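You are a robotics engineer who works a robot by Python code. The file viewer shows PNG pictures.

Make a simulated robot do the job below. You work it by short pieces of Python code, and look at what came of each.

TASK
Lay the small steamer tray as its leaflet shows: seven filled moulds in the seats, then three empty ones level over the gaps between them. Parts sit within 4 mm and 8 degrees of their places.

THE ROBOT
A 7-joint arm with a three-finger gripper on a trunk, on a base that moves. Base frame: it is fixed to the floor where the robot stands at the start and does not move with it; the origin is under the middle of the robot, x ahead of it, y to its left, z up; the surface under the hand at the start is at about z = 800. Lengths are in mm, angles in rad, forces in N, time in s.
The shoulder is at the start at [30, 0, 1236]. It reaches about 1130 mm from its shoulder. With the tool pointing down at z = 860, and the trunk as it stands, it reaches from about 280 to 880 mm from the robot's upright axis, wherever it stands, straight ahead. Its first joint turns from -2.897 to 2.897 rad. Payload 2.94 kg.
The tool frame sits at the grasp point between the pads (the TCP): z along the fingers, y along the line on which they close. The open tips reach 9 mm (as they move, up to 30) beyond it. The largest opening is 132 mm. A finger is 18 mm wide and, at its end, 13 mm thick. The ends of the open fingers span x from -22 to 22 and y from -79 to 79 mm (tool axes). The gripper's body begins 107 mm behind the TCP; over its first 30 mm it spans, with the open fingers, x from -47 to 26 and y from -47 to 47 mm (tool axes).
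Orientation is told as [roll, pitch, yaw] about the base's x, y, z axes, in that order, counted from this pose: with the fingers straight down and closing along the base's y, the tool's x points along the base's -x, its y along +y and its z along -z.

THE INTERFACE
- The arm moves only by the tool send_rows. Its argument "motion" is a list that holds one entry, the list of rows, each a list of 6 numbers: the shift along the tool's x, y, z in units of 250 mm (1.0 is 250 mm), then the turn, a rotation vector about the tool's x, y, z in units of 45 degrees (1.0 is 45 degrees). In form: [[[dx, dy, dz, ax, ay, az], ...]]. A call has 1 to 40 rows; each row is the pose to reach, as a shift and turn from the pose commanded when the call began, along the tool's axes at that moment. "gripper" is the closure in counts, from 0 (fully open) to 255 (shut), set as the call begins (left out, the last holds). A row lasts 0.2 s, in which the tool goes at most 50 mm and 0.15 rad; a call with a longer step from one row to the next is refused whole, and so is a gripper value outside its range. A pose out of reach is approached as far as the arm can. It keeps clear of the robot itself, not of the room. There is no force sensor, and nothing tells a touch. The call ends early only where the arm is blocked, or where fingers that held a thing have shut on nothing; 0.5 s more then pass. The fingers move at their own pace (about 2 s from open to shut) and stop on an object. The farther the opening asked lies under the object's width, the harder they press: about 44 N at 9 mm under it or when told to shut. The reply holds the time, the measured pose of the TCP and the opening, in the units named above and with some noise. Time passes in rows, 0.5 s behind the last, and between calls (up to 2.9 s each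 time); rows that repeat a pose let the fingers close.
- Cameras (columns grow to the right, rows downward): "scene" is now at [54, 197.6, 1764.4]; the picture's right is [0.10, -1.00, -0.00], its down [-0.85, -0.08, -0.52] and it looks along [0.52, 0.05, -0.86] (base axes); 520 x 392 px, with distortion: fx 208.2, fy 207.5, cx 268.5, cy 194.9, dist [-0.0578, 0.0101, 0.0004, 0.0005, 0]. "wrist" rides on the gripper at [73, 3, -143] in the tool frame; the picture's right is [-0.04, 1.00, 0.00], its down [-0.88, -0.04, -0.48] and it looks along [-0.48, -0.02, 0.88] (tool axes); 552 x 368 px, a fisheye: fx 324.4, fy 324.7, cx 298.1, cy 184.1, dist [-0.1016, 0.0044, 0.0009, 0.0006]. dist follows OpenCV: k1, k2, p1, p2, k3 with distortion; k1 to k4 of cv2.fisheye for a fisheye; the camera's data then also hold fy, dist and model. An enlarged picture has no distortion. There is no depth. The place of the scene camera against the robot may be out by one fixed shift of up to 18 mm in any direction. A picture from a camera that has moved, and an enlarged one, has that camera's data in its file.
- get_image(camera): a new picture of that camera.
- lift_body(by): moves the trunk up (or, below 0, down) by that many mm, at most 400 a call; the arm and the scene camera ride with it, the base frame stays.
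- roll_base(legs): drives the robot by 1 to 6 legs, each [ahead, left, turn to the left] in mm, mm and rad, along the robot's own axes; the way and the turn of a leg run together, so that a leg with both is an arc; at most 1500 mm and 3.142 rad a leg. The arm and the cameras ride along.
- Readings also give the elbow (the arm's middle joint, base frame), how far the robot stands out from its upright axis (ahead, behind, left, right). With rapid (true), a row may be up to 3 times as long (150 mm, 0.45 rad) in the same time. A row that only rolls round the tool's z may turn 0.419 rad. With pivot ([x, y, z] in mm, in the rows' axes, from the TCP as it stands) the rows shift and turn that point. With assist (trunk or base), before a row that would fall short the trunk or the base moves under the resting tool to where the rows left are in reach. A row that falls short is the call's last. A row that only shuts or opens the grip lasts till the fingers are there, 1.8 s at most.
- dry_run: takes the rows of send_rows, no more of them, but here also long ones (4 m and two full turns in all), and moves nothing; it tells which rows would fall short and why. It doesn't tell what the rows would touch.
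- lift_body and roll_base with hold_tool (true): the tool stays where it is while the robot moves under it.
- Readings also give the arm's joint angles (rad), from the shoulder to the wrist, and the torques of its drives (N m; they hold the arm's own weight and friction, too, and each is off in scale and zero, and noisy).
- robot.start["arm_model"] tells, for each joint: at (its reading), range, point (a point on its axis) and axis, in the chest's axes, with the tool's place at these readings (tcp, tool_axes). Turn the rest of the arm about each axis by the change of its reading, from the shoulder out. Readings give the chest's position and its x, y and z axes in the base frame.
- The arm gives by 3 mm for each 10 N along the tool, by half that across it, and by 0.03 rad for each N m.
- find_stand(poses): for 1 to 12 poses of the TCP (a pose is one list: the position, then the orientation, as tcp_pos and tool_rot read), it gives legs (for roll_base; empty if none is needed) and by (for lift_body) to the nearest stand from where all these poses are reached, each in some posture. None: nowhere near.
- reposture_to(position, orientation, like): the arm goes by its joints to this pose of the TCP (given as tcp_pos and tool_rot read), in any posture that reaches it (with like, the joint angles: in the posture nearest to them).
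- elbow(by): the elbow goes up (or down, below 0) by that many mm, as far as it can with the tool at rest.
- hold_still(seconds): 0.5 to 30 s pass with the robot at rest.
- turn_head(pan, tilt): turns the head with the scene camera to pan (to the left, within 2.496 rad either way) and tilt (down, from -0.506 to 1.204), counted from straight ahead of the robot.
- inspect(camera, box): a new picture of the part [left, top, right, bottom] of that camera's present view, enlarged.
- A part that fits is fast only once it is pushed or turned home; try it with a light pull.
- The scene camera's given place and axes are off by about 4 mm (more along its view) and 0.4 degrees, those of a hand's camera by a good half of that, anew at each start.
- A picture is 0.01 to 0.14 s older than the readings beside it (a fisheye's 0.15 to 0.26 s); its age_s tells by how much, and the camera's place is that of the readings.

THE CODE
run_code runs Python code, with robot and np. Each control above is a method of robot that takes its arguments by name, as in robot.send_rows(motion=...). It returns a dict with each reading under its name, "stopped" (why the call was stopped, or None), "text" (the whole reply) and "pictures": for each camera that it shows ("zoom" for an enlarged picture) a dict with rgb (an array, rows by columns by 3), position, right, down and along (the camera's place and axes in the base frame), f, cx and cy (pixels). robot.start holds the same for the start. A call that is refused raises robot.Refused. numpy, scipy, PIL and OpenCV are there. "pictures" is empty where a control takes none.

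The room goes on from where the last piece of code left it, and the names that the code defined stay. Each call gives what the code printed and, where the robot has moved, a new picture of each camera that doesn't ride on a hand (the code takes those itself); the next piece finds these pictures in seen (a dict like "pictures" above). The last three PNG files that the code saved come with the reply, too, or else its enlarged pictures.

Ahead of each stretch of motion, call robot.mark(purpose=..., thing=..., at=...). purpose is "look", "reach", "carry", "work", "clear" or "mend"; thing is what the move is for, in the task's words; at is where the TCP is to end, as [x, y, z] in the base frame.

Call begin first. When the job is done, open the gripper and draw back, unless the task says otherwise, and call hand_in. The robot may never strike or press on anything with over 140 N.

Request:
begin()

```text
The code runs in /workdir/runs/start0.
time_s: 0.0
tcp_pos: [473.4, -156.5, 1124.1]
tool_rot: [-0.001, 0.001, 0.0]
finger_gap: 131.9
joint angles: [0.342, 0.009, 0.426, 1.881, 0.002, 0.824, -0.342]
joint torques: [-0.52, -18.99, -19.29, -10.51, 0.07, 0.12, -0.06]
elbow: [156.7, -45.4, 1645.7]
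trunk travel left (down, up): [-299.0, 241.0]
robot x, y, heading: [1.7, -1.5, 0.002]
stands out: [536.0, 270.0, 279.0, 270.0]
chest position: [3.9, -0.4, 1233.0]
chest axes: [[1.0, 0.0, -0.0034], [0.0, 1.0, 0.0001], [0.0034, -0.0001, 1.0]]
head pan, tilt: [0.099, 1.023]
at 0 s; pictures: scene
```

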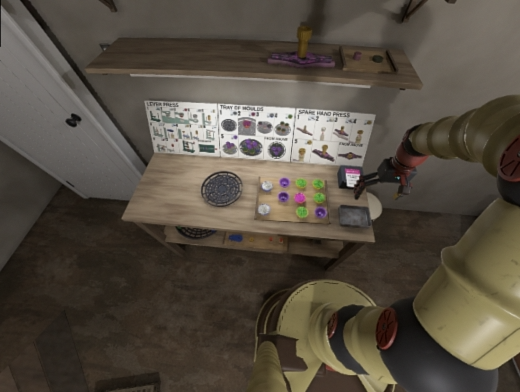

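```python
from PIL import Image
print(robot.start.keys())
print(robot.start['arm_model'])
def sv(p,name,scale=1):
    im=Image.fromarray(p['rgb'])
    if scale!=1: im=im.resize((im.width*scale,im.height*scale),Image.LANCZOS)
    im.save(name)
r=robot.inspect(camera='scene',box=[212,98,300,164]); z1=r['pictures']['zoom']; sv(z1,'a.png'); print(r['text'], z1['rgb'].shape)
r=robot.inspect(camera='scene',box=[250,165,338,231]); z2=r['pictures']['zoom']; sv(z2,'b.png')
r=robot.inspect(camera='scene',box=[180,155,268,221]); z3=r['pictures']['zoom']; sv(z3,'c.png')
print({k:v for k,v in z3.items() if k!='rgb'})
```

```text
dict_keys(['stopped', 'text', 'time_s', 'tcp_pos', 'tool_rot', 'finger_gap', 'joint angles', 'joint torques', 'elbow', 'trunk travel left (down, up)', 'robot x, y, heading', 'stands out', 'chest position', 'chest axes', 'head pan, tilt', 'pictures', 'arm_model'])
{'at': [0.34191, 0.00908, 0.42516, 1.88077, 0.00105, 0.82432, -0.34261], 'range': [[-2.86234, 2.86234], [-1.46608, 2.05949], [-0.45379, 1.65806], [0.03491, 2.56563], [-2.86234, 2.86234], [-2.00713, 2.00713], [-3.00197, 3.00197]], 'point': [[26.4, 0.1, -176.8], [25.8, 0.1, 1.2], [26.9, -0.6, 224.8], [150.4, -44.7, 410.6], [268.7, -86.8, 352.1], [463.9, -156.0, 162.6], [464.3, -156.0, 92.6]], 'axis': [[0.0034, -0.0001, -1.0], [0.3353, 0.9421, 0.0011], [0.3353, 0.9421, 0.0011], [0.3353, 0.9421, 0.0011], [0.6954, -0.2467, -0.675], [0.3359, 0.9419, 0.0019], [0.0058, -0.0001, -1.0]], 'slides': [False, False, False, False, False, False, False], 'tcp': [465.4, -156.0, -105.4], 'tool_axes': [[-1.0, 0.0, -0.0058], [0.0, 1.0, -0.0001], [0.0058, -0.0001, -1.0]]}
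5.77 times; it has an f, cx and cy of its own (392, 520, 3)
{'position': array([  54. ,  197.6, 1764.4]), 'right': array([ 9.870e-02, -9.951e-01, -4.000e-04]), 'down': array([-0.851 , -0.0842, -0.5184]), 'along': array([ 0.5159,  0.0515, -0.8551]), 'f': 1214.9, 'cx': 523.1, 'cy': 237.0, 'age_s': 0.097}
at 0 s; pictures: a.png, b.png, c.png
```

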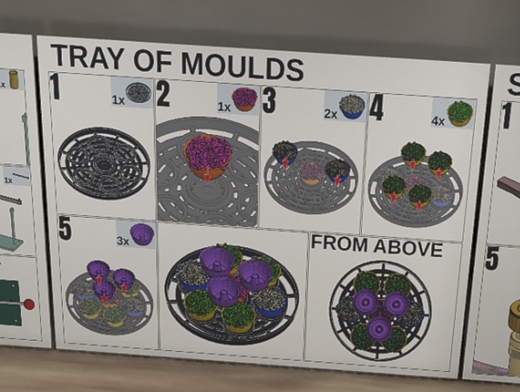

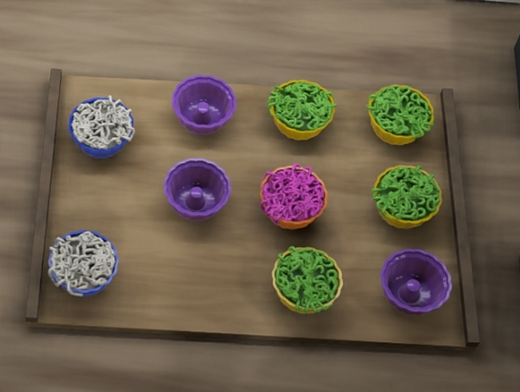

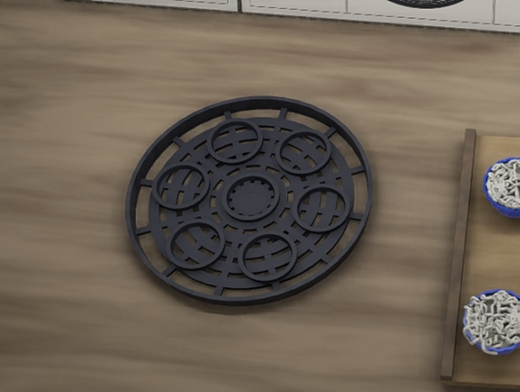

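```python
def zoom(box,name,cam='scene',scale=2):
    r=robot.inspect(camera=cam,box=box); z=r['pictures']['zoom']; sv(z,name,scale); return z
za=zoom([252,110,296,143],'a.png')
zb=zoom([216,128,268,164],'b.png')
zc=zoom([256,131,300,164],'c.png')
```

```text
at 0 s; pictures: a.png, b.png, c.png
```

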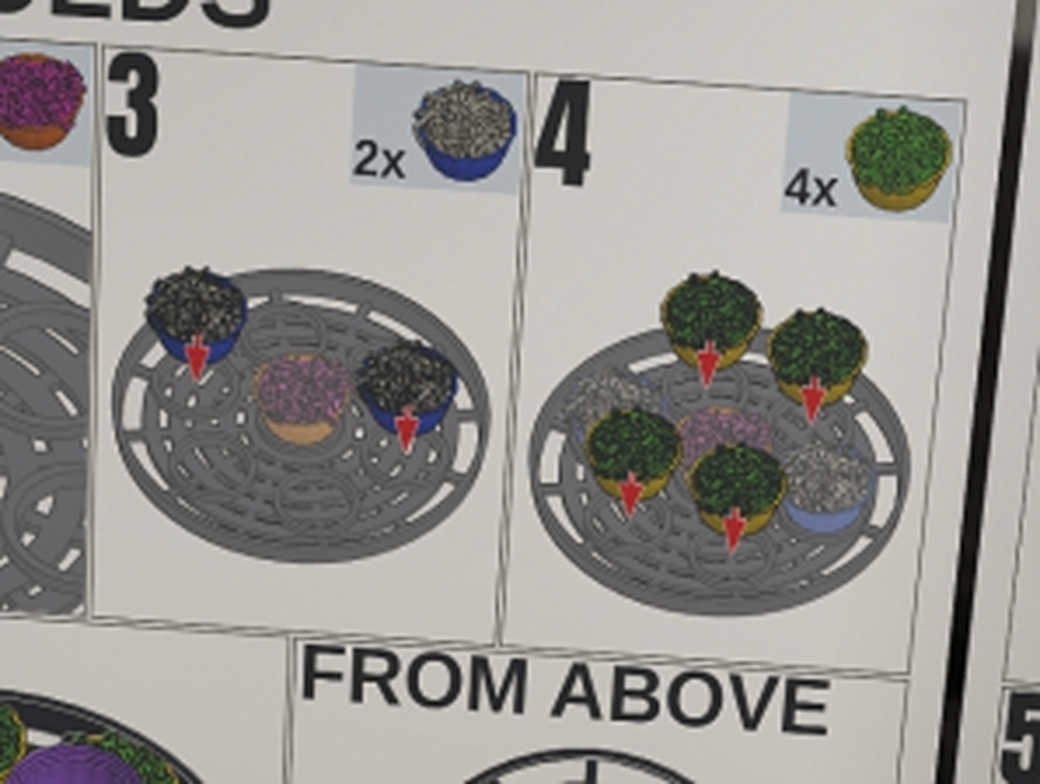

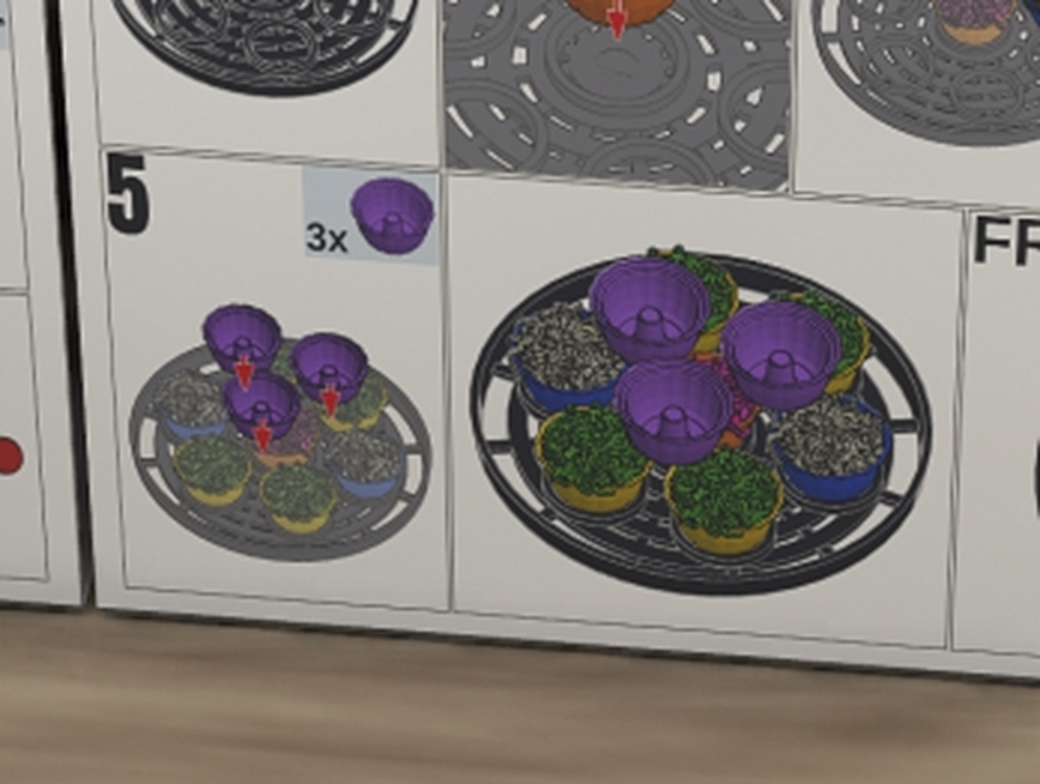

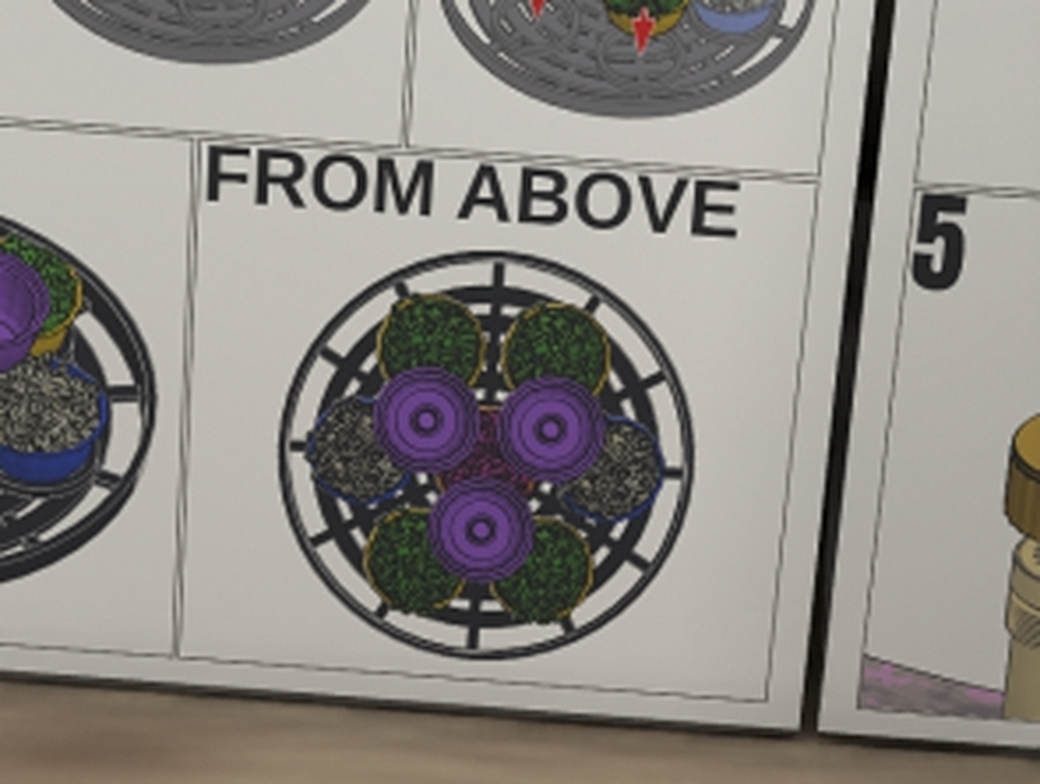

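```python
za=zoom([330,35,410,85],'a.png')
zb=zoom([160,205,280,265],'b.png')
zc=zoom([310,150,420,240],'c.png')
```

```text
at 0 s; pictures: a.png, b.png, c.png
```

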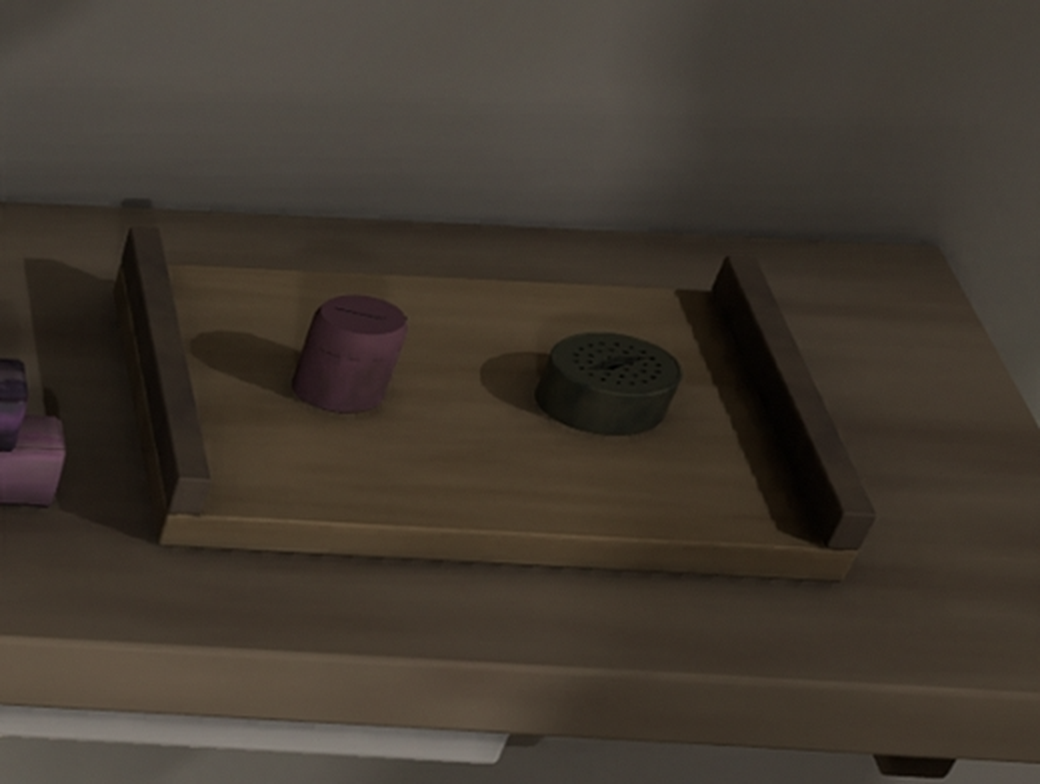

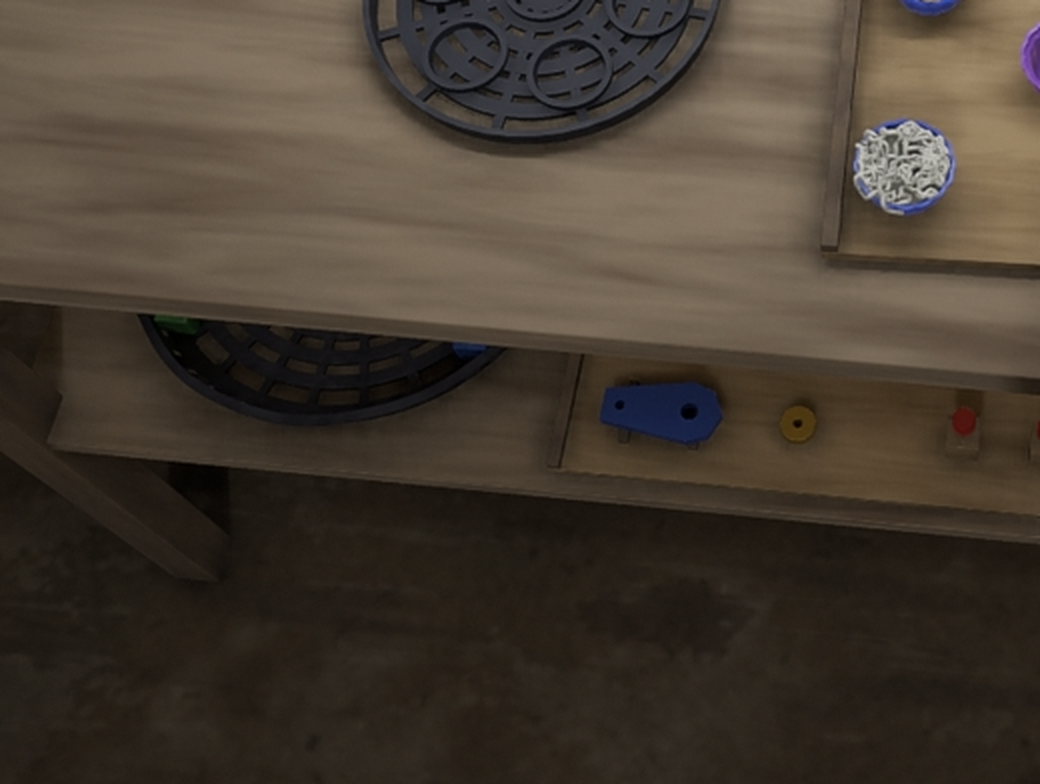

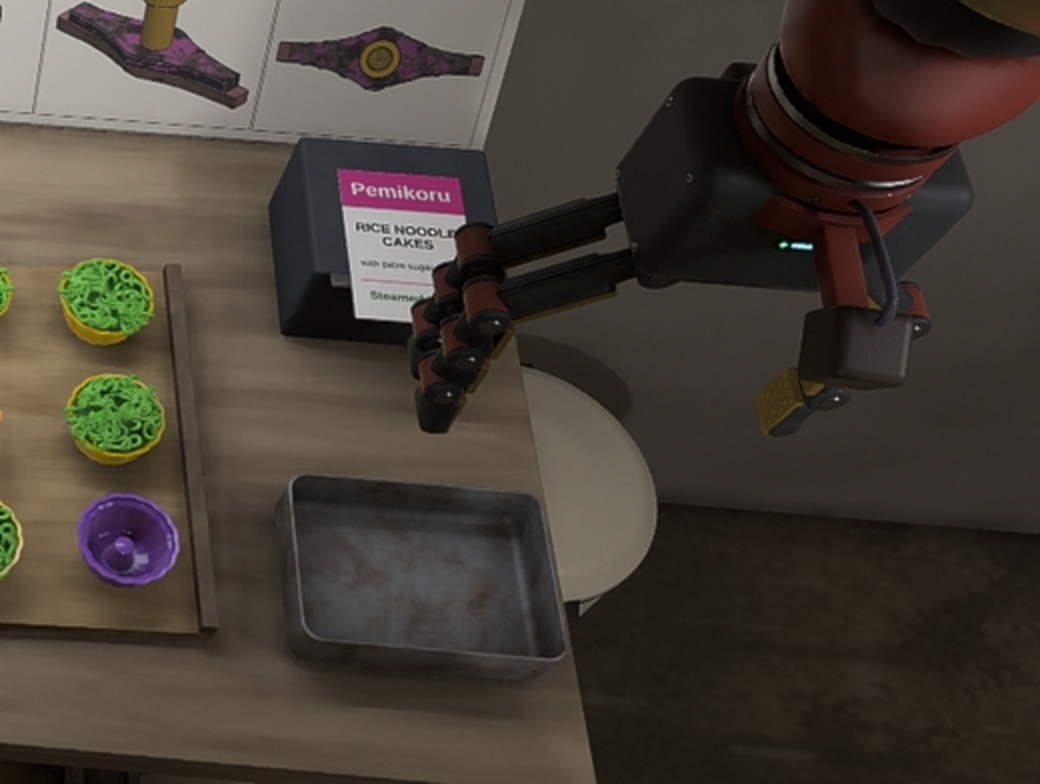

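```python
r=robot.get_image(camera='wrist'); w0=r['pictures']['wrist']; sv(w0,'a.png',2)
print({k:v for k,v in w0.items() if k!='rgb'})
print(r['text'])
def ray(p,u,v):
    import cv2
    if 'dist' in p and p['dist'] is not None:
        K=np.array([[p['f'],0,p['cx']],[0,p.get('fy',p['f']),p['cy']],[0,0,1.]])
        pt=np.array([[[u,v]]],float)
        if 'fish' in str(p.get('model')):
            x,y=cv2.fisheye.undistortPoints(pt,K,np.array(p['dist'],float))[0,0]
        else:
            x,y=cv2.undistortPoints(pt,K,np.array(p['dist'],float))[0,0]
    else:
        x=(u-p['cx'])/p['f']; y=(v-p['cy'])/p.get('fy',p['f'])
    d=np.array(p['along'])+x*np.array(p['right'])+y*np.array(p['down'])
    return np.array(p['position'],float), d/np.linalg.norm(d)
def onz(p,u,v,z):
    o,d=ray(p,u,v); return o+d*(z-o[2])/d[2]
for n,(u,v) in dict(w1=(101,124),w2=(83,262),p1=(204,102),p2=(197,187),p3=(416,281),g1=(302,106),g2=(401,111),g3=(408,194),g4=(307,279),pk=(294,194)).items():
    print(n,onz(z2,u,v,840).round(1))
print(onz(z2,381,281,840),onz(z2,451,281,840))
for u,v in [(253,197),(235,143),(304,152),(323,209),(268,257),(197,245),(182,187)]: print(onz(z3,u,v,808).round(1))
```

```text
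{'position': array([ 399.4, -151.9, 1267.1]), 'right': array([0.0437, 0.9991, 0.0018]), 'down': array([ 0.8795, -0.0394,  0.4743]), 'along': array([ 0.4738, -0.0191, -0.8804]), 'f': 324.4, 'cx': 298.1, 'cy': 184.1, 'fy': 324.7, 'dist': array([-0.1016,  0.0044,  0.0009,  0.0006]), 'model': 'fisheye', 'age_s': 0.238}
taken
w1 [667.5 266.1 840. ]
w2 [525.9 267.  840. ]
p1 [701.  174.4 840. ]
p2 [609.5 175.2 840. ]
p3 [535.7 -13.9 840. ]
g1 [705.4  84.6 840. ]
g2 [708.7  -5.6 840. ]
g3 [620.6  -9.5 840. ]
g4 [528.5  77.4 840. ]
pk [610.7  90.  840. ]
[532.78226383  15.41569384 840.        ] [538.58441338 -43.20036915 840.        ]
[649.8 512.1 808. ]
[709.3 542.6 808. ]
[705.4 474.3 808. ]
[643.  444.1 808. ]
[586.9 484.5 808. ]
[593. 552. 808.]
[654.3 581.2 808. ]
at 0 s; pictures: a.png
```

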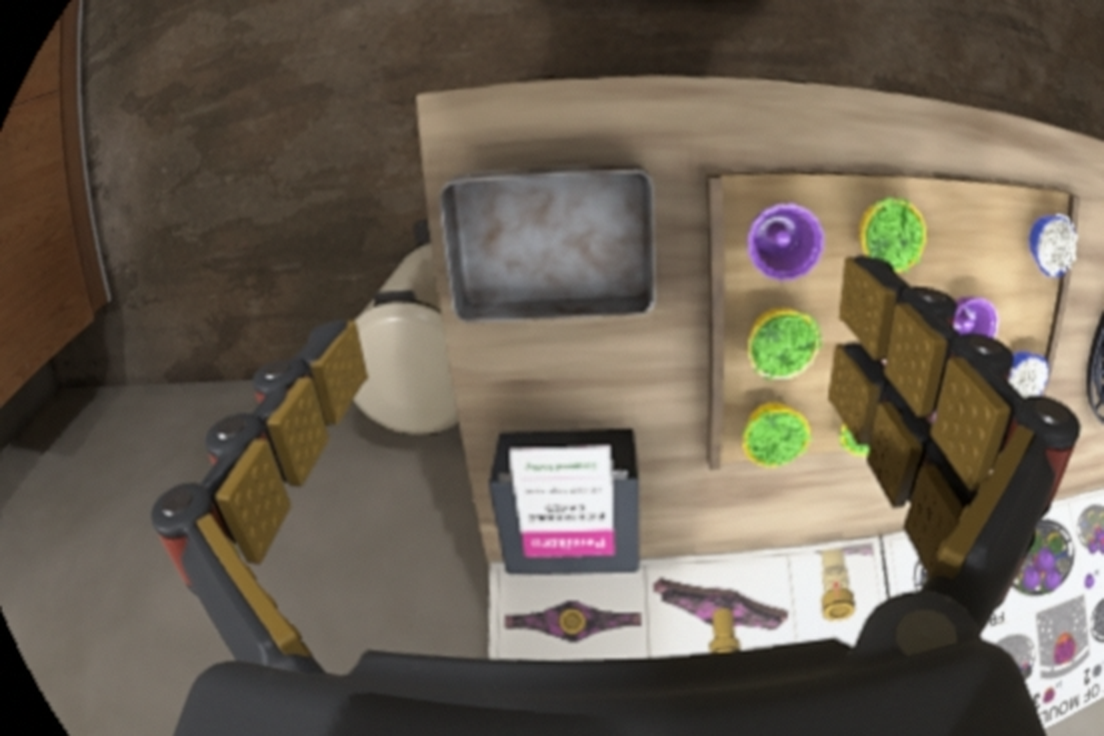

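```python
wa=zoom([348,88,444,152],'a.png','wrist')
wb=zoom([340,145,475,235],'b.png','wrist')
wc=zoom([70,150,220,290],'c.png','wrist')
for w in (wa,wb,wc): print({k:v for k,v in w.items() if k!='rgb'}, w['rgb'].shape)
```

```text
{'position': array([ 399.4, -151.9, 1267.1]), 'right': array([0.0437, 0.9991, 0.0018]), 'down': array([ 0.8795, -0.0394,  0.4743]), 'along': array([ 0.4738, -0.0191, -0.8804]), 'f': 1521.6, 'cx': -237.5, 'cy': 611.9, 'age_s': 0.238} (552, 552, 3)
{'position': array([ 399.4, -151.9, 1267.1]), 'right': array([0.0437, 0.9991, 0.0018]), 'down': array([ 0.8795, -0.0394,  0.4743]), 'along': array([ 0.4738, -0.0191, -0.8804]), 'f': 1081.9, 'cx': -140.9, 'cy': 252.3, 'age_s': 0.238} (552, 552, 3)
{'position': array([ 399.4, -151.9, 1267.1]), 'right': array([0.0437, 0.9991, 0.0018]), 'down': array([ 0.8795, -0.0394,  0.4743]), 'along': array([ 0.4738, -0.0191, -0.8804]), 'f': 739.9, 'cx': 735.6, 'cy': 156.3, 'age_s': 0.238} (552, 552, 3)
at 0 s; pictures: a.png, b.png, c.png
```

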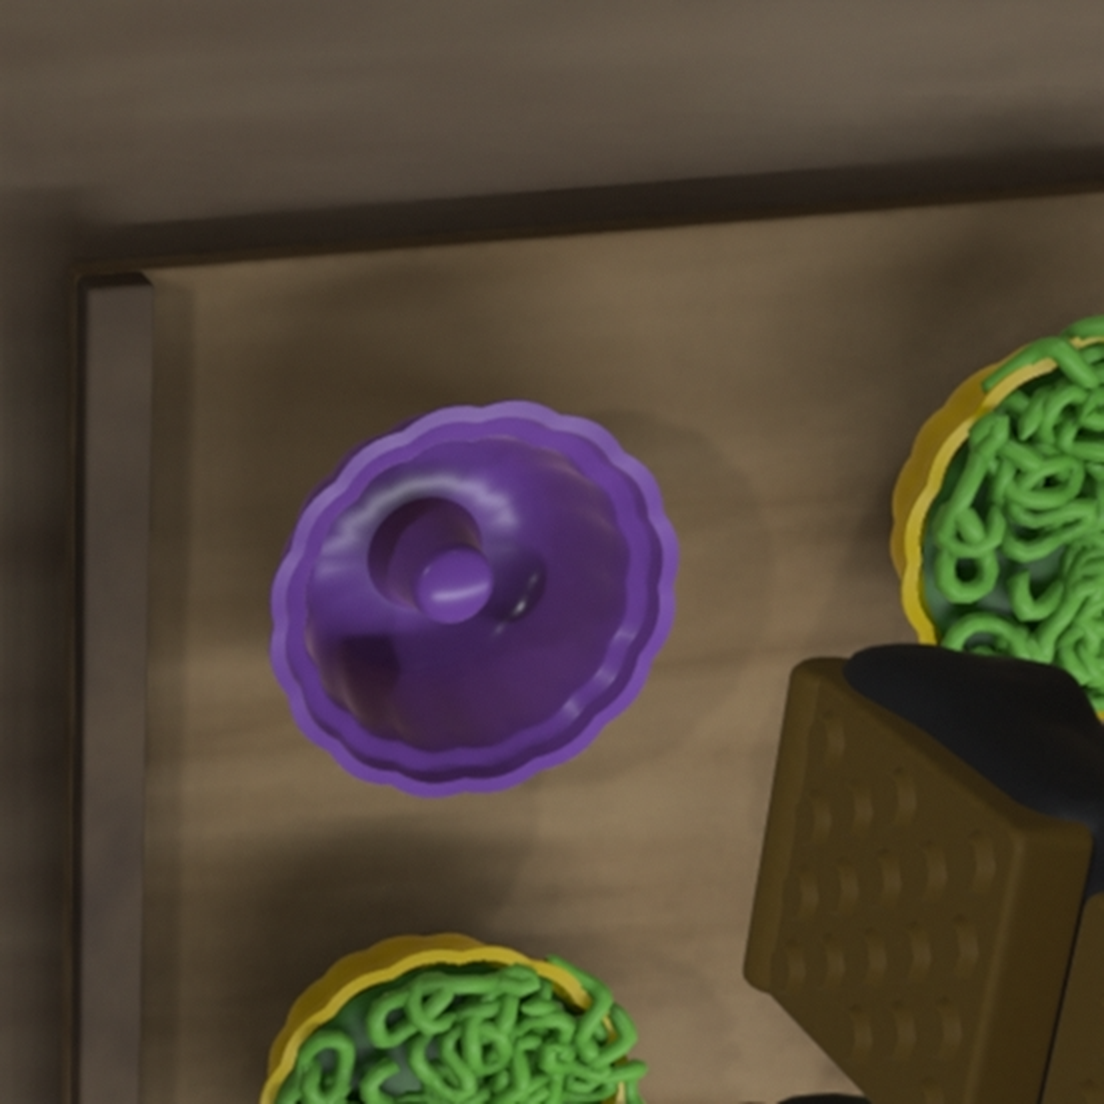

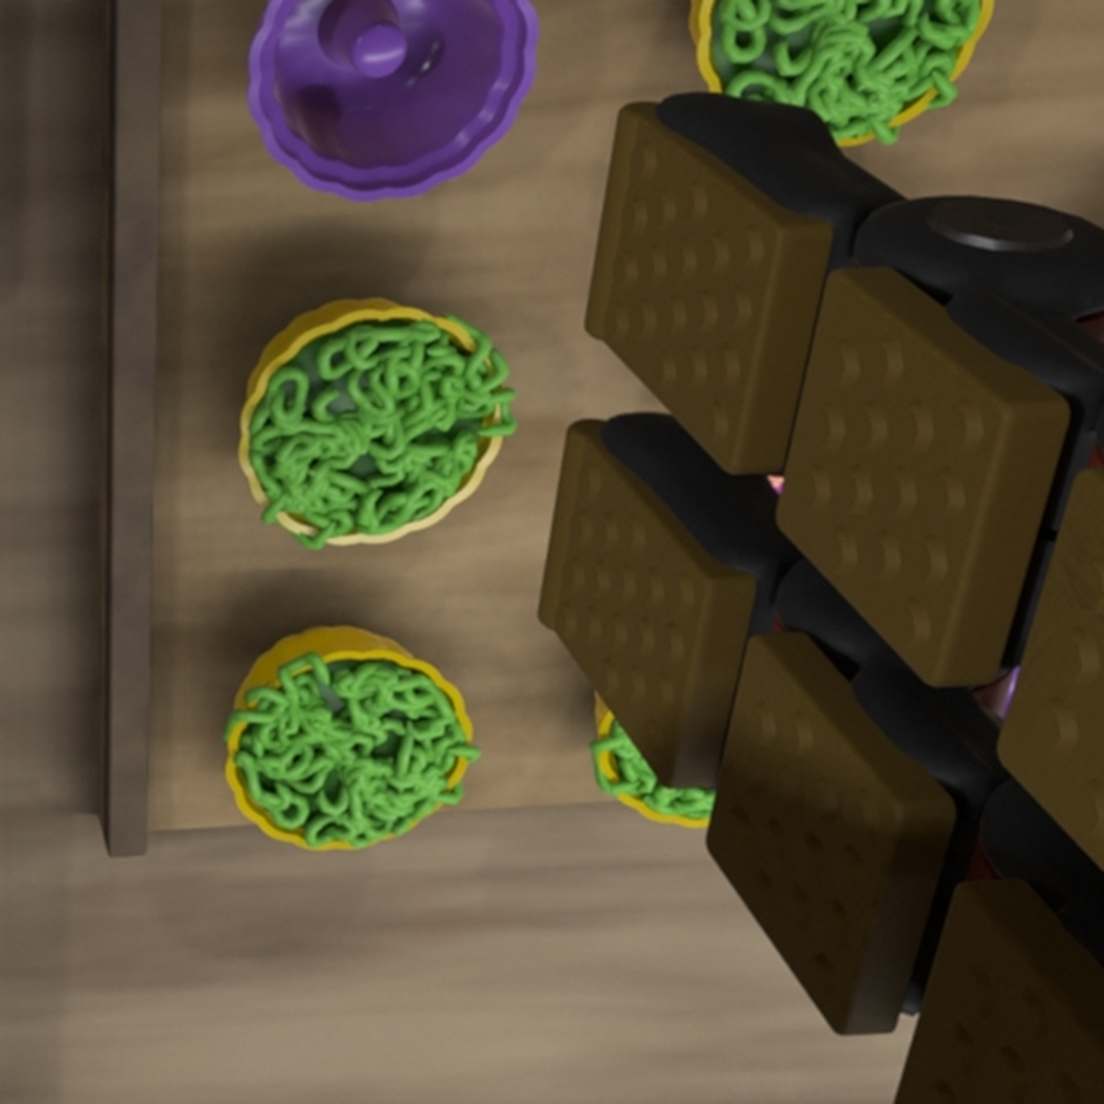

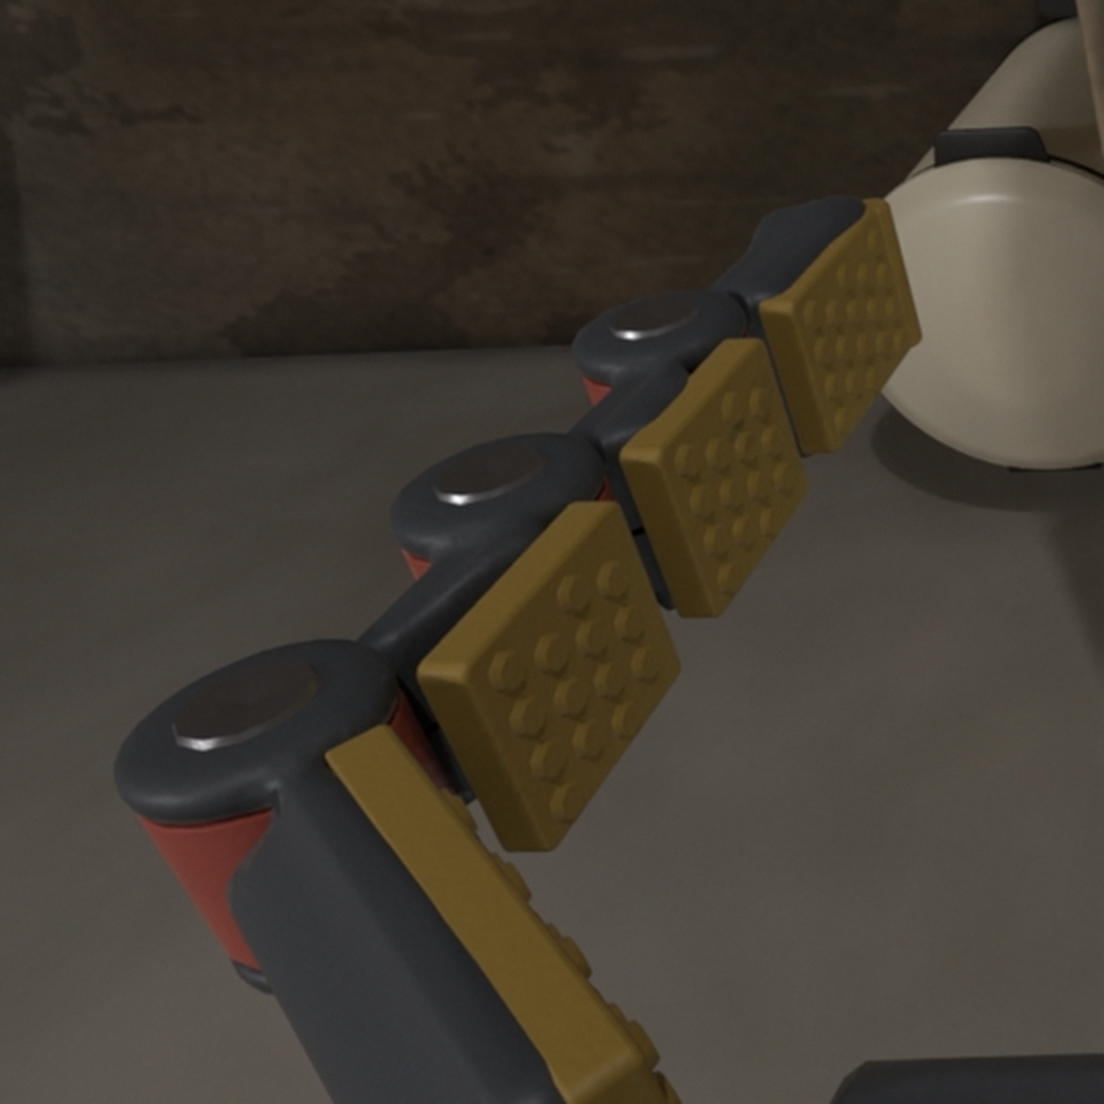

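```python
import cv2
from scipy.spatial.transform import Rotation as Rot
from scipy.optimize import least_squares
def proj(p,P):
    P=np.asarray(P,float); d=P-np.array(p['position'])
    x=d@np.array(p['right']); y=d@np.array(p['down']); z=d@np.array(p['along'])
    if p.get('dist') is not None:
        k=np.array(p['dist'],float)
        if 'fish' in str(p.get('model')):
            rr=np.hypot(x,y)+1e-9; th=np.arctan2(rr,z); td=th*(1+k[0]*th**2+k[1]*th**4+k[2]*th**6+k[3]*th**8)
            a=x/rr*td; b=y/rr*td
        else:
            a0=x/z;b0=y/z;r2=a0*a0+b0*b0;s=1+k[0]*r2+k[1]*r2**2+k[4]*r2**3
            a=a0*s+2*k[2]*a0*b0+k[3]*(r2+2*a0*a0); b=b0*s+k[2]*(r2+2*b0*b0)+2*k[3]*a0*b0
    else: a=x/z;b=y/z
    return np.stack([p['cx']+p['f']*a,p['cy']+p.get('fy',p['f'])*b],-1)
def ortho(p,c,z,half,res):
    # top view: up=+x, left=+y
    n=int(2*half*res); i=(np.arange(n)-(n-1)/2)/res
    X=c[0]-i[:,None]+0*i[None,:]; Y=c[1]-i[None,:]+0*i[:,None]
    uv=proj(p,np.stack([X,Y,np.full_like(X,z)],-1)).astype(np.float32)
    return cv2.remap(p['rgb'],uv[...,0],uv[...,1],cv2.INTER_CUBIC)
def gam(a,g=0.55): return (255*(a/255.)**g).astype(np.uint8)
zt=robot.inspect(camera='scene',box=[194,167,250,210])['pictures']['zoom']
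Image.fromarray(gam(ortho(zt,(649,513),808,135,4))).save('a.png')
zl=zoom([217,112,241,138],'b.png')
zm=zoom([274,172,310,207],'c.png')
for u,v in [(124,218),(374,241),(153,153),(360,170)]: print(onz(robot.start['pictures']['scene'],u,v,800).round())
```

```text
[421. 992. 800.]
[ 426. -279.  800.]
[ 873. 1013.  800.]
[ 861. -266.  800.]
at 0 s; pictures: a.png, b.png, c.png
```

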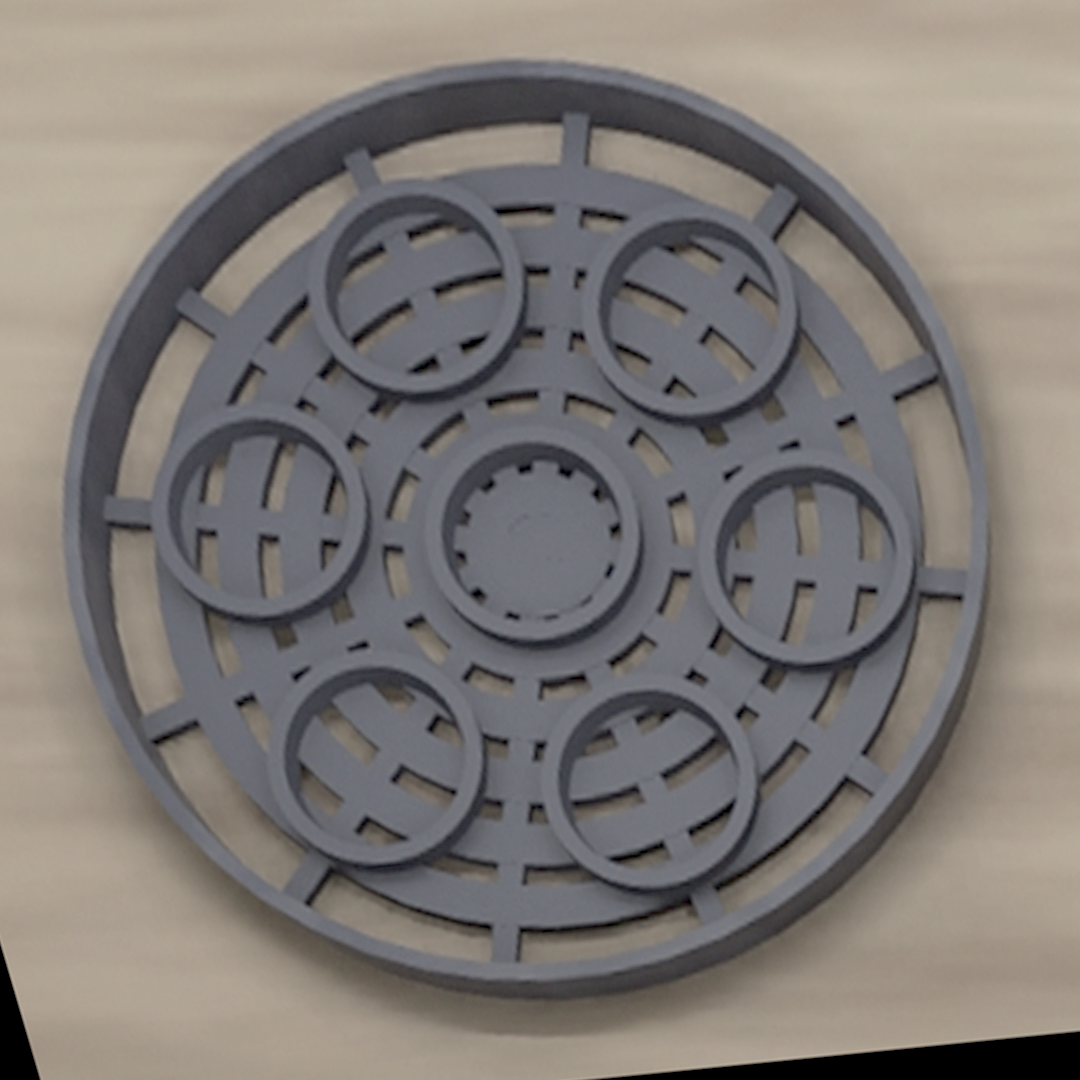

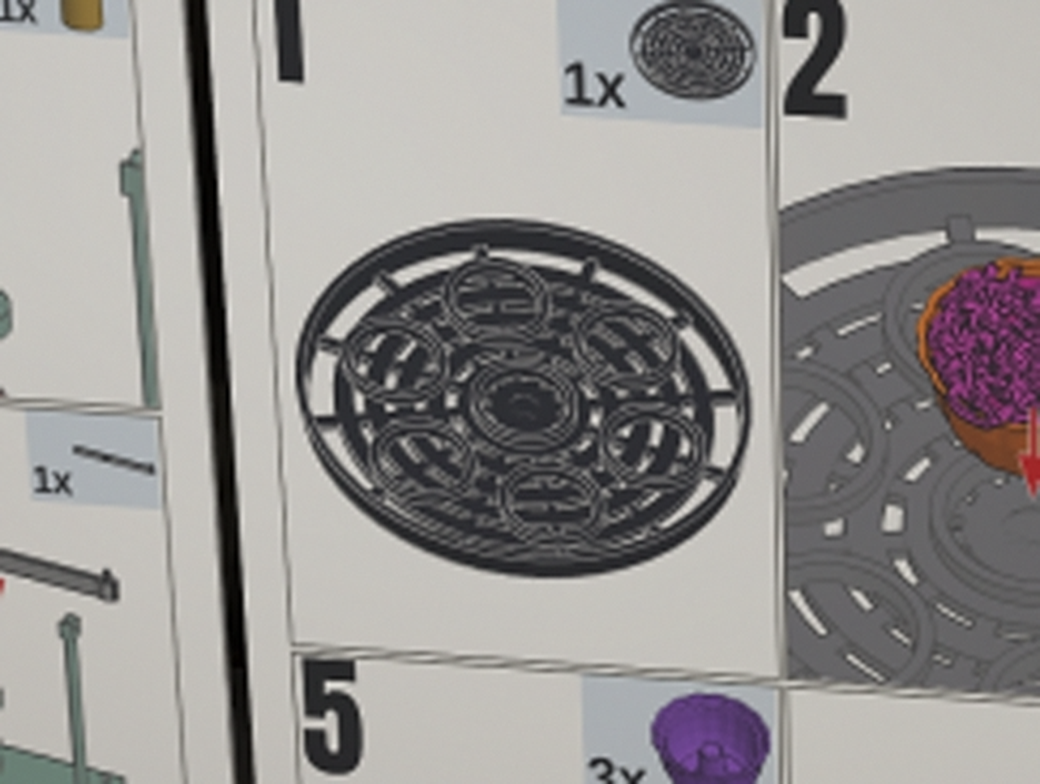

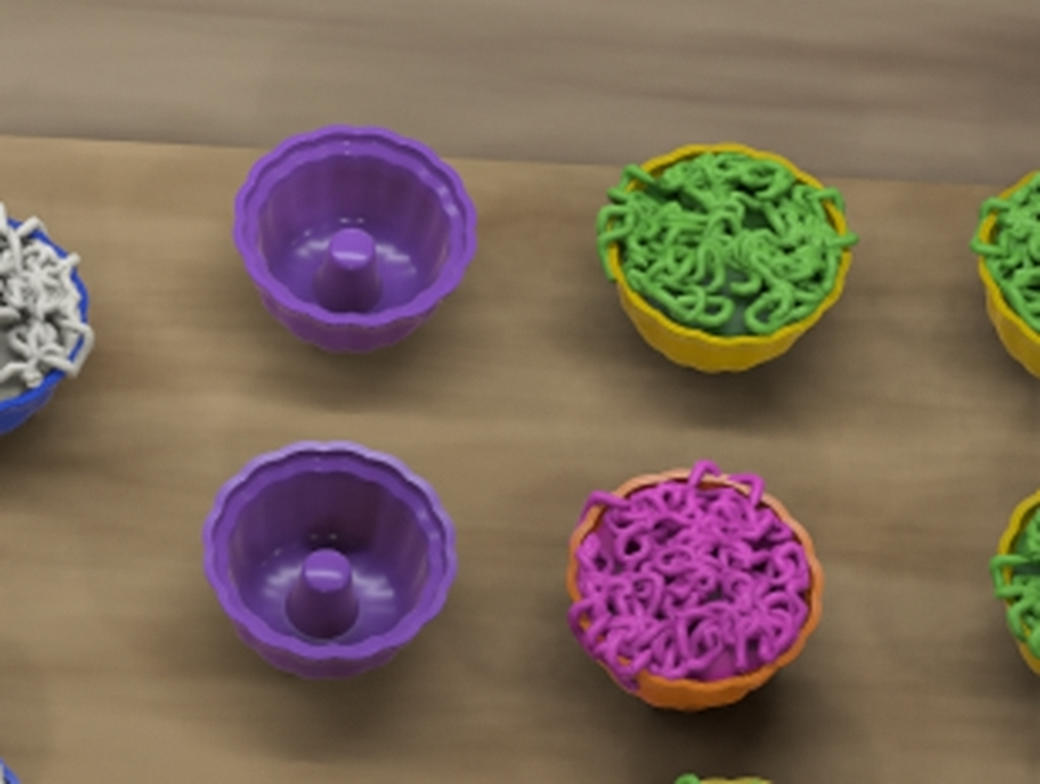

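```python
def tri(rays):
    A=np.zeros((3,3));b=np.zeros(3)
    for o,d in rays:
        M=np.eye(3)-np.outer(d,d);A+=M;b+=M@o
    P=np.linalg.solve(A,b)
    return P,[round(float(np.linalg.norm(np.cross(P-o,d))),2) for o,d in rays]
c=onz(wa,475/2,598/2,840); print(c)
print(tri([ray(wa,475/2,598/2),ray(z2,416,281)]))
A=ortho(wa,c[:2],840,45,6); B=ortho(z2,(535.7,-13.9),840,45,6); C=ortho(zm,(701,174.4),840,45,6); D=ortho(zm,(705,84.6),840,45,6)
Image.fromarray(np.vstack([np.hstack([A,B]),np.hstack([C,D])])).save('a.png')
c2=onz(wb,350/2,750/2,840);print(c2)
Image.fromarray(ortho(wb,c2[:2],840,45,10)).save('b.png')
# finger pad corners in tool frame
def Rtool(rpy): return Rot.from_euler('xyz',rpy).as_matrix()@np.diag([-1.,1,-1])
R0=Rtool(robot.start['tool_rot']);T0=np.array(robot.start['tcp_pos'])
def intool(p,u,v,R,T,axis,val):
    o,d=ray(p,u,v);o=R.T@(o-T);d=R.T@d;return o+d*(val-o[axis])/d[axis]
for u,v in [(886,201),(921,340),(795,312),(833,450),(760,341),(660,462),(617,503),(462,678),(552,849)]: print('L',intool(wc,u/2,v/2,R0,T0,1,-66).round(1))
for u,v in [(622,106),(586,328),(785,225),(728,470),(570,424),(539,615),(668,783)]: print('R',intool(wb,u/2,v/2,R0,T0,1,66).round(1))
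```

```text
[533.37287444 -20.41356553 840.        ]
(array([538.38422243, -16.57041092, 830.56689677]), [2.09, 2.09])
[702.53043474 -13.25895853 840.        ]
L [  7.  -66.   14.5]
L [-11.5 -66.   14.5]
L [  6.7 -66.  -12.1]
L [ -9.5 -66.  -12.7]
L [  7.7 -66.  -19.8]
L [  7.5 -66.  -39.9]
L [  8.1 -66.  -46.6]
L [  8.4 -66.  -67. ]
L [ -8.5 -66.  -66.4]
R [24.  66.   3.4]
R [ 7.1 66.   3.5]
R [ 25.   66.  -22.3]
R [  8.2  66.  -21.4]
R [-0.9 66.   3.6]
R [-17.8  66.    3.7]
R [-15.8  66.  -21.7]
at 0 s; pictures: a.png, b.png
```

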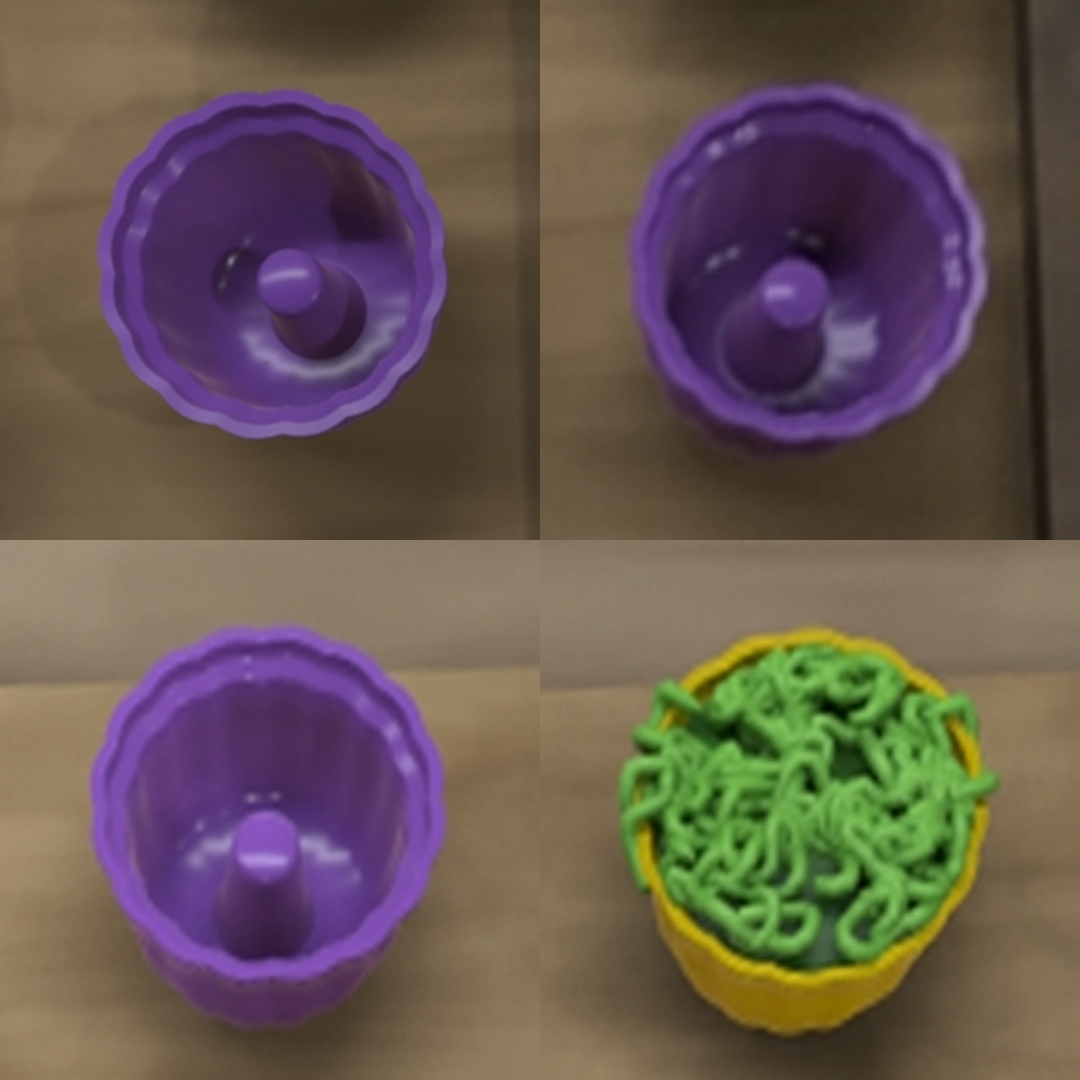

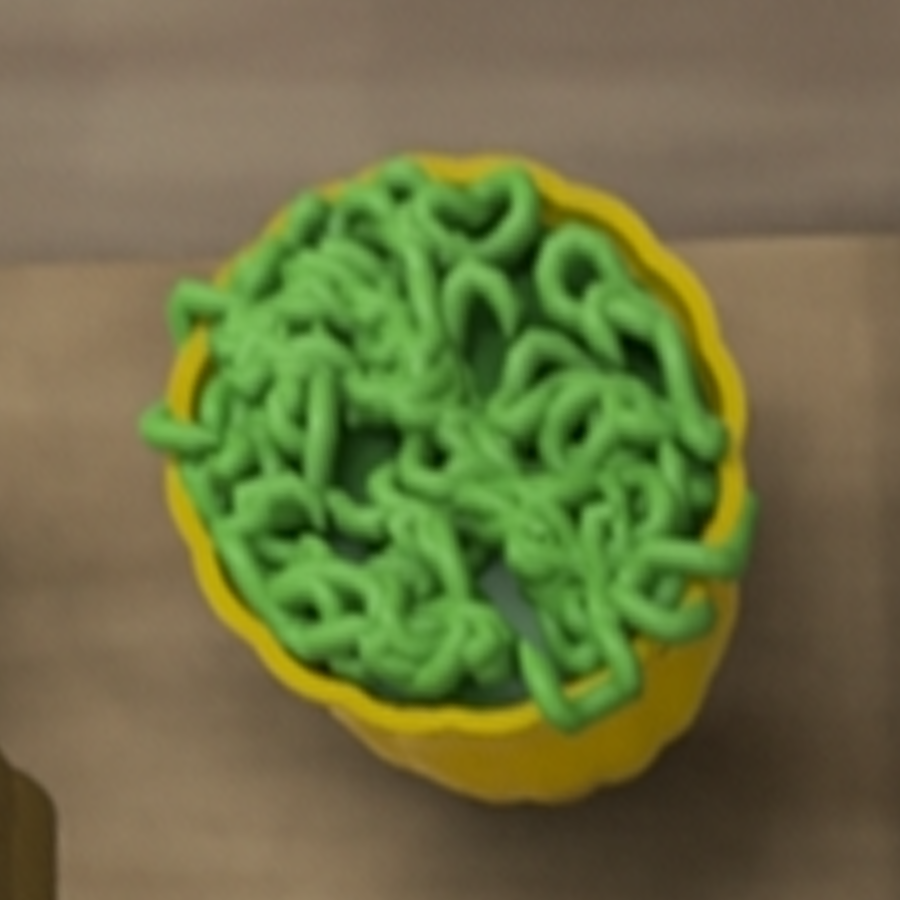

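```python
def boxfor(full,P,half):
    P=np.array(P,float)
    a=np.linspace(0,2*np.pi,24); pts=P+half*np.stack([np.cos(a),np.sin(a),0*a],-1)
    uv=proj(full,pts); H,W=full['rgb'].shape[:2]
    return [int(max(0,uv[:,0].min())),int(max(0,uv[:,1].min())),int(min(W,uv[:,0].max()+1)),int(min(H,uv[:,1].max()+1))]
def full(cam): return robot.get_image(camera=cam)['pictures'][cam]
def look(cam,P,half,f=None):
    f=f or full(cam)
    return robot.inspect(camera=cam,box=boxfor(f,P,half))['pictures']['zoom']
M0=dict(w1=(667.5,266.1),w2=(525.9,267),p1=(701,174.4),p2=(609.5,175.2),p3=(535.7,-13.9),g1=(705.4,84.6),g2=(708.7,-5.6),g3=(620.6,-9.5),g4=(528.5,77.4),pk=(610.7,90))
s0=full('scene')
S0={k:look('scene',(*v,835),45,s0) for k,v in M0.items()}
W0={k:look('wrist',(*M0[k],835),45,w0) for k in ['p3','g2','g3','g4','w2']}
print(robot.find_stand(poses=[[709,543,860,0,0,-0.6],[654,581,860,0,0,0.8],[709,543,950,0,0,-0.6],[709,-6,860,0,0,0]])['text'])
robot.mark(purpose='reach',thing='pink filled mould',at=[473,90,1124])
r=robot.roll_base(legs=[[0,246,0]]); print(r['text']); last=r
w1=full('wrist'); sv(w1,'a.png',2)
```

```text
legs: [[150.0, 150.0, 0.0]]
by: 0.0
time_s: 2.3
tcp_pos: [473.6, 85.9, 1125.6]
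tool_rot: [-0.001, 0.001, -0.004]
finger_gap: 131.9
joint angles: [0.34, 0.01, 0.426, 1.88, 0.0, 0.826, -0.34]
joint torques: [-0.01, -18.64, -19.16, -10.76, -0.03, 0.06, -0.02]
elbow: [156.6, 197.1, 1645.6]
trunk travel left (down, up): [-299.0, 241.0]
robot x, y, heading: [-1.5, 243.2, -0.0]
stands out: [536.0, 270.0, 280.0, 270.0]
chest position: [2.9, 242.5, 1234.3]
chest axes: [[1.0, -0.0035, -0.0034], [0.0035, 1.0, -0.0006], [0.0034, 0.0006, 1.0]]
head pan, tilt: [0.099, 1.023]
at 2 s; pictures: scene, a.png
```

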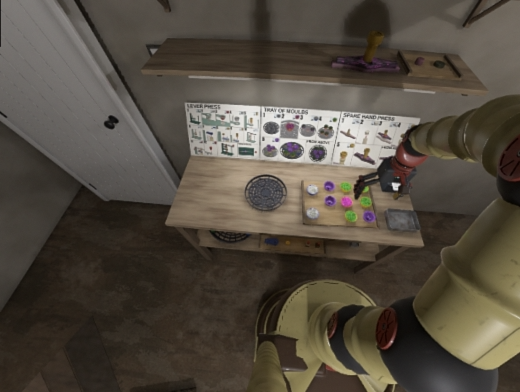

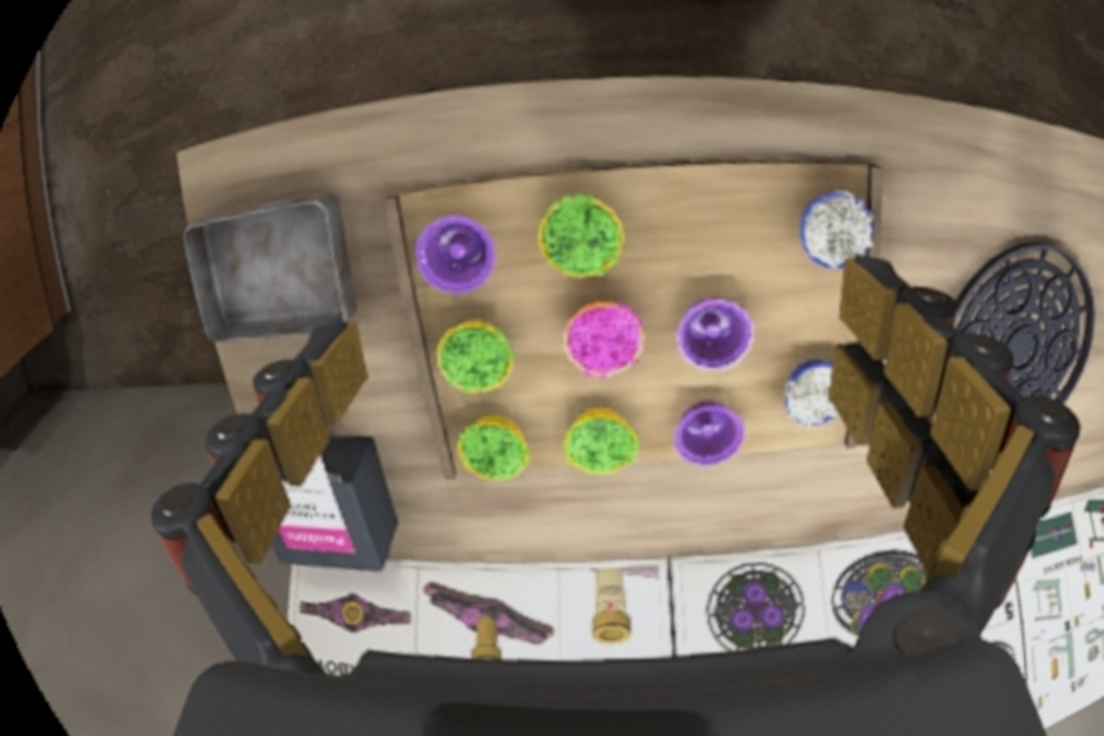

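```python
s1=full('scene')
S1={k:look('scene',(*v,835),45,s1) for k,v in M0.items()}
W1={k:look('wrist',(*v,835),45,w1) for k,v in M0.items()}
zt1=look('scene',(649,513,808),135,s1)
wt1=look('wrist',(649,513,808),135,w1)
for k in ['p3','pk','w1']: print(W1[k]['position'],W1[k]['along'],W1[k]['f'],S1[k]['position'],S1[k]['along'])
def sheet(ims,cols):
    ims=list(ims)
    while len(ims)%cols: ims.append(np.zeros_like(ims[0]))
    return np.vstack([np.hstack(ims[i:i+cols]) for i in range(0,len(ims),cols)])
Image.fromarray(sheet([ortho(W1[k],M0[k],840,45,4) for k in M0],4)).save('a.png')
Image.fromarray(gam(ortho(zt1,(649,513),808,135,4))).save('b.png')
Image.fromarray(gam(ortho(wt1,(649,513),808,135,4))).save('c.png')
r=robot.get_image(camera='wrist');print(r.keys())
```

```text
[ 399.8   90.1 1268.3] [ 0.473  -0.0234 -0.8807] 2059.2 [  55.   441.  1764.3] [ 0.516   0.0492 -0.8552]
[ 399.8   90.1 1268.3] [ 0.473  -0.0234 -0.8807] 2059.2 [  55.   441.  1764.3] [ 0.516   0.0492 -0.8552]
[ 399.8   90.1 1268.3] [ 0.473  -0.0234 -0.8807] 2059.2 [  55.   441.  1764.3] [ 0.516   0.0492 -0.8552]
dict_keys(['stopped', 'text', 'taken', 'pictures'])
at 2 s; pictures: a.png, b.png, c.png
```

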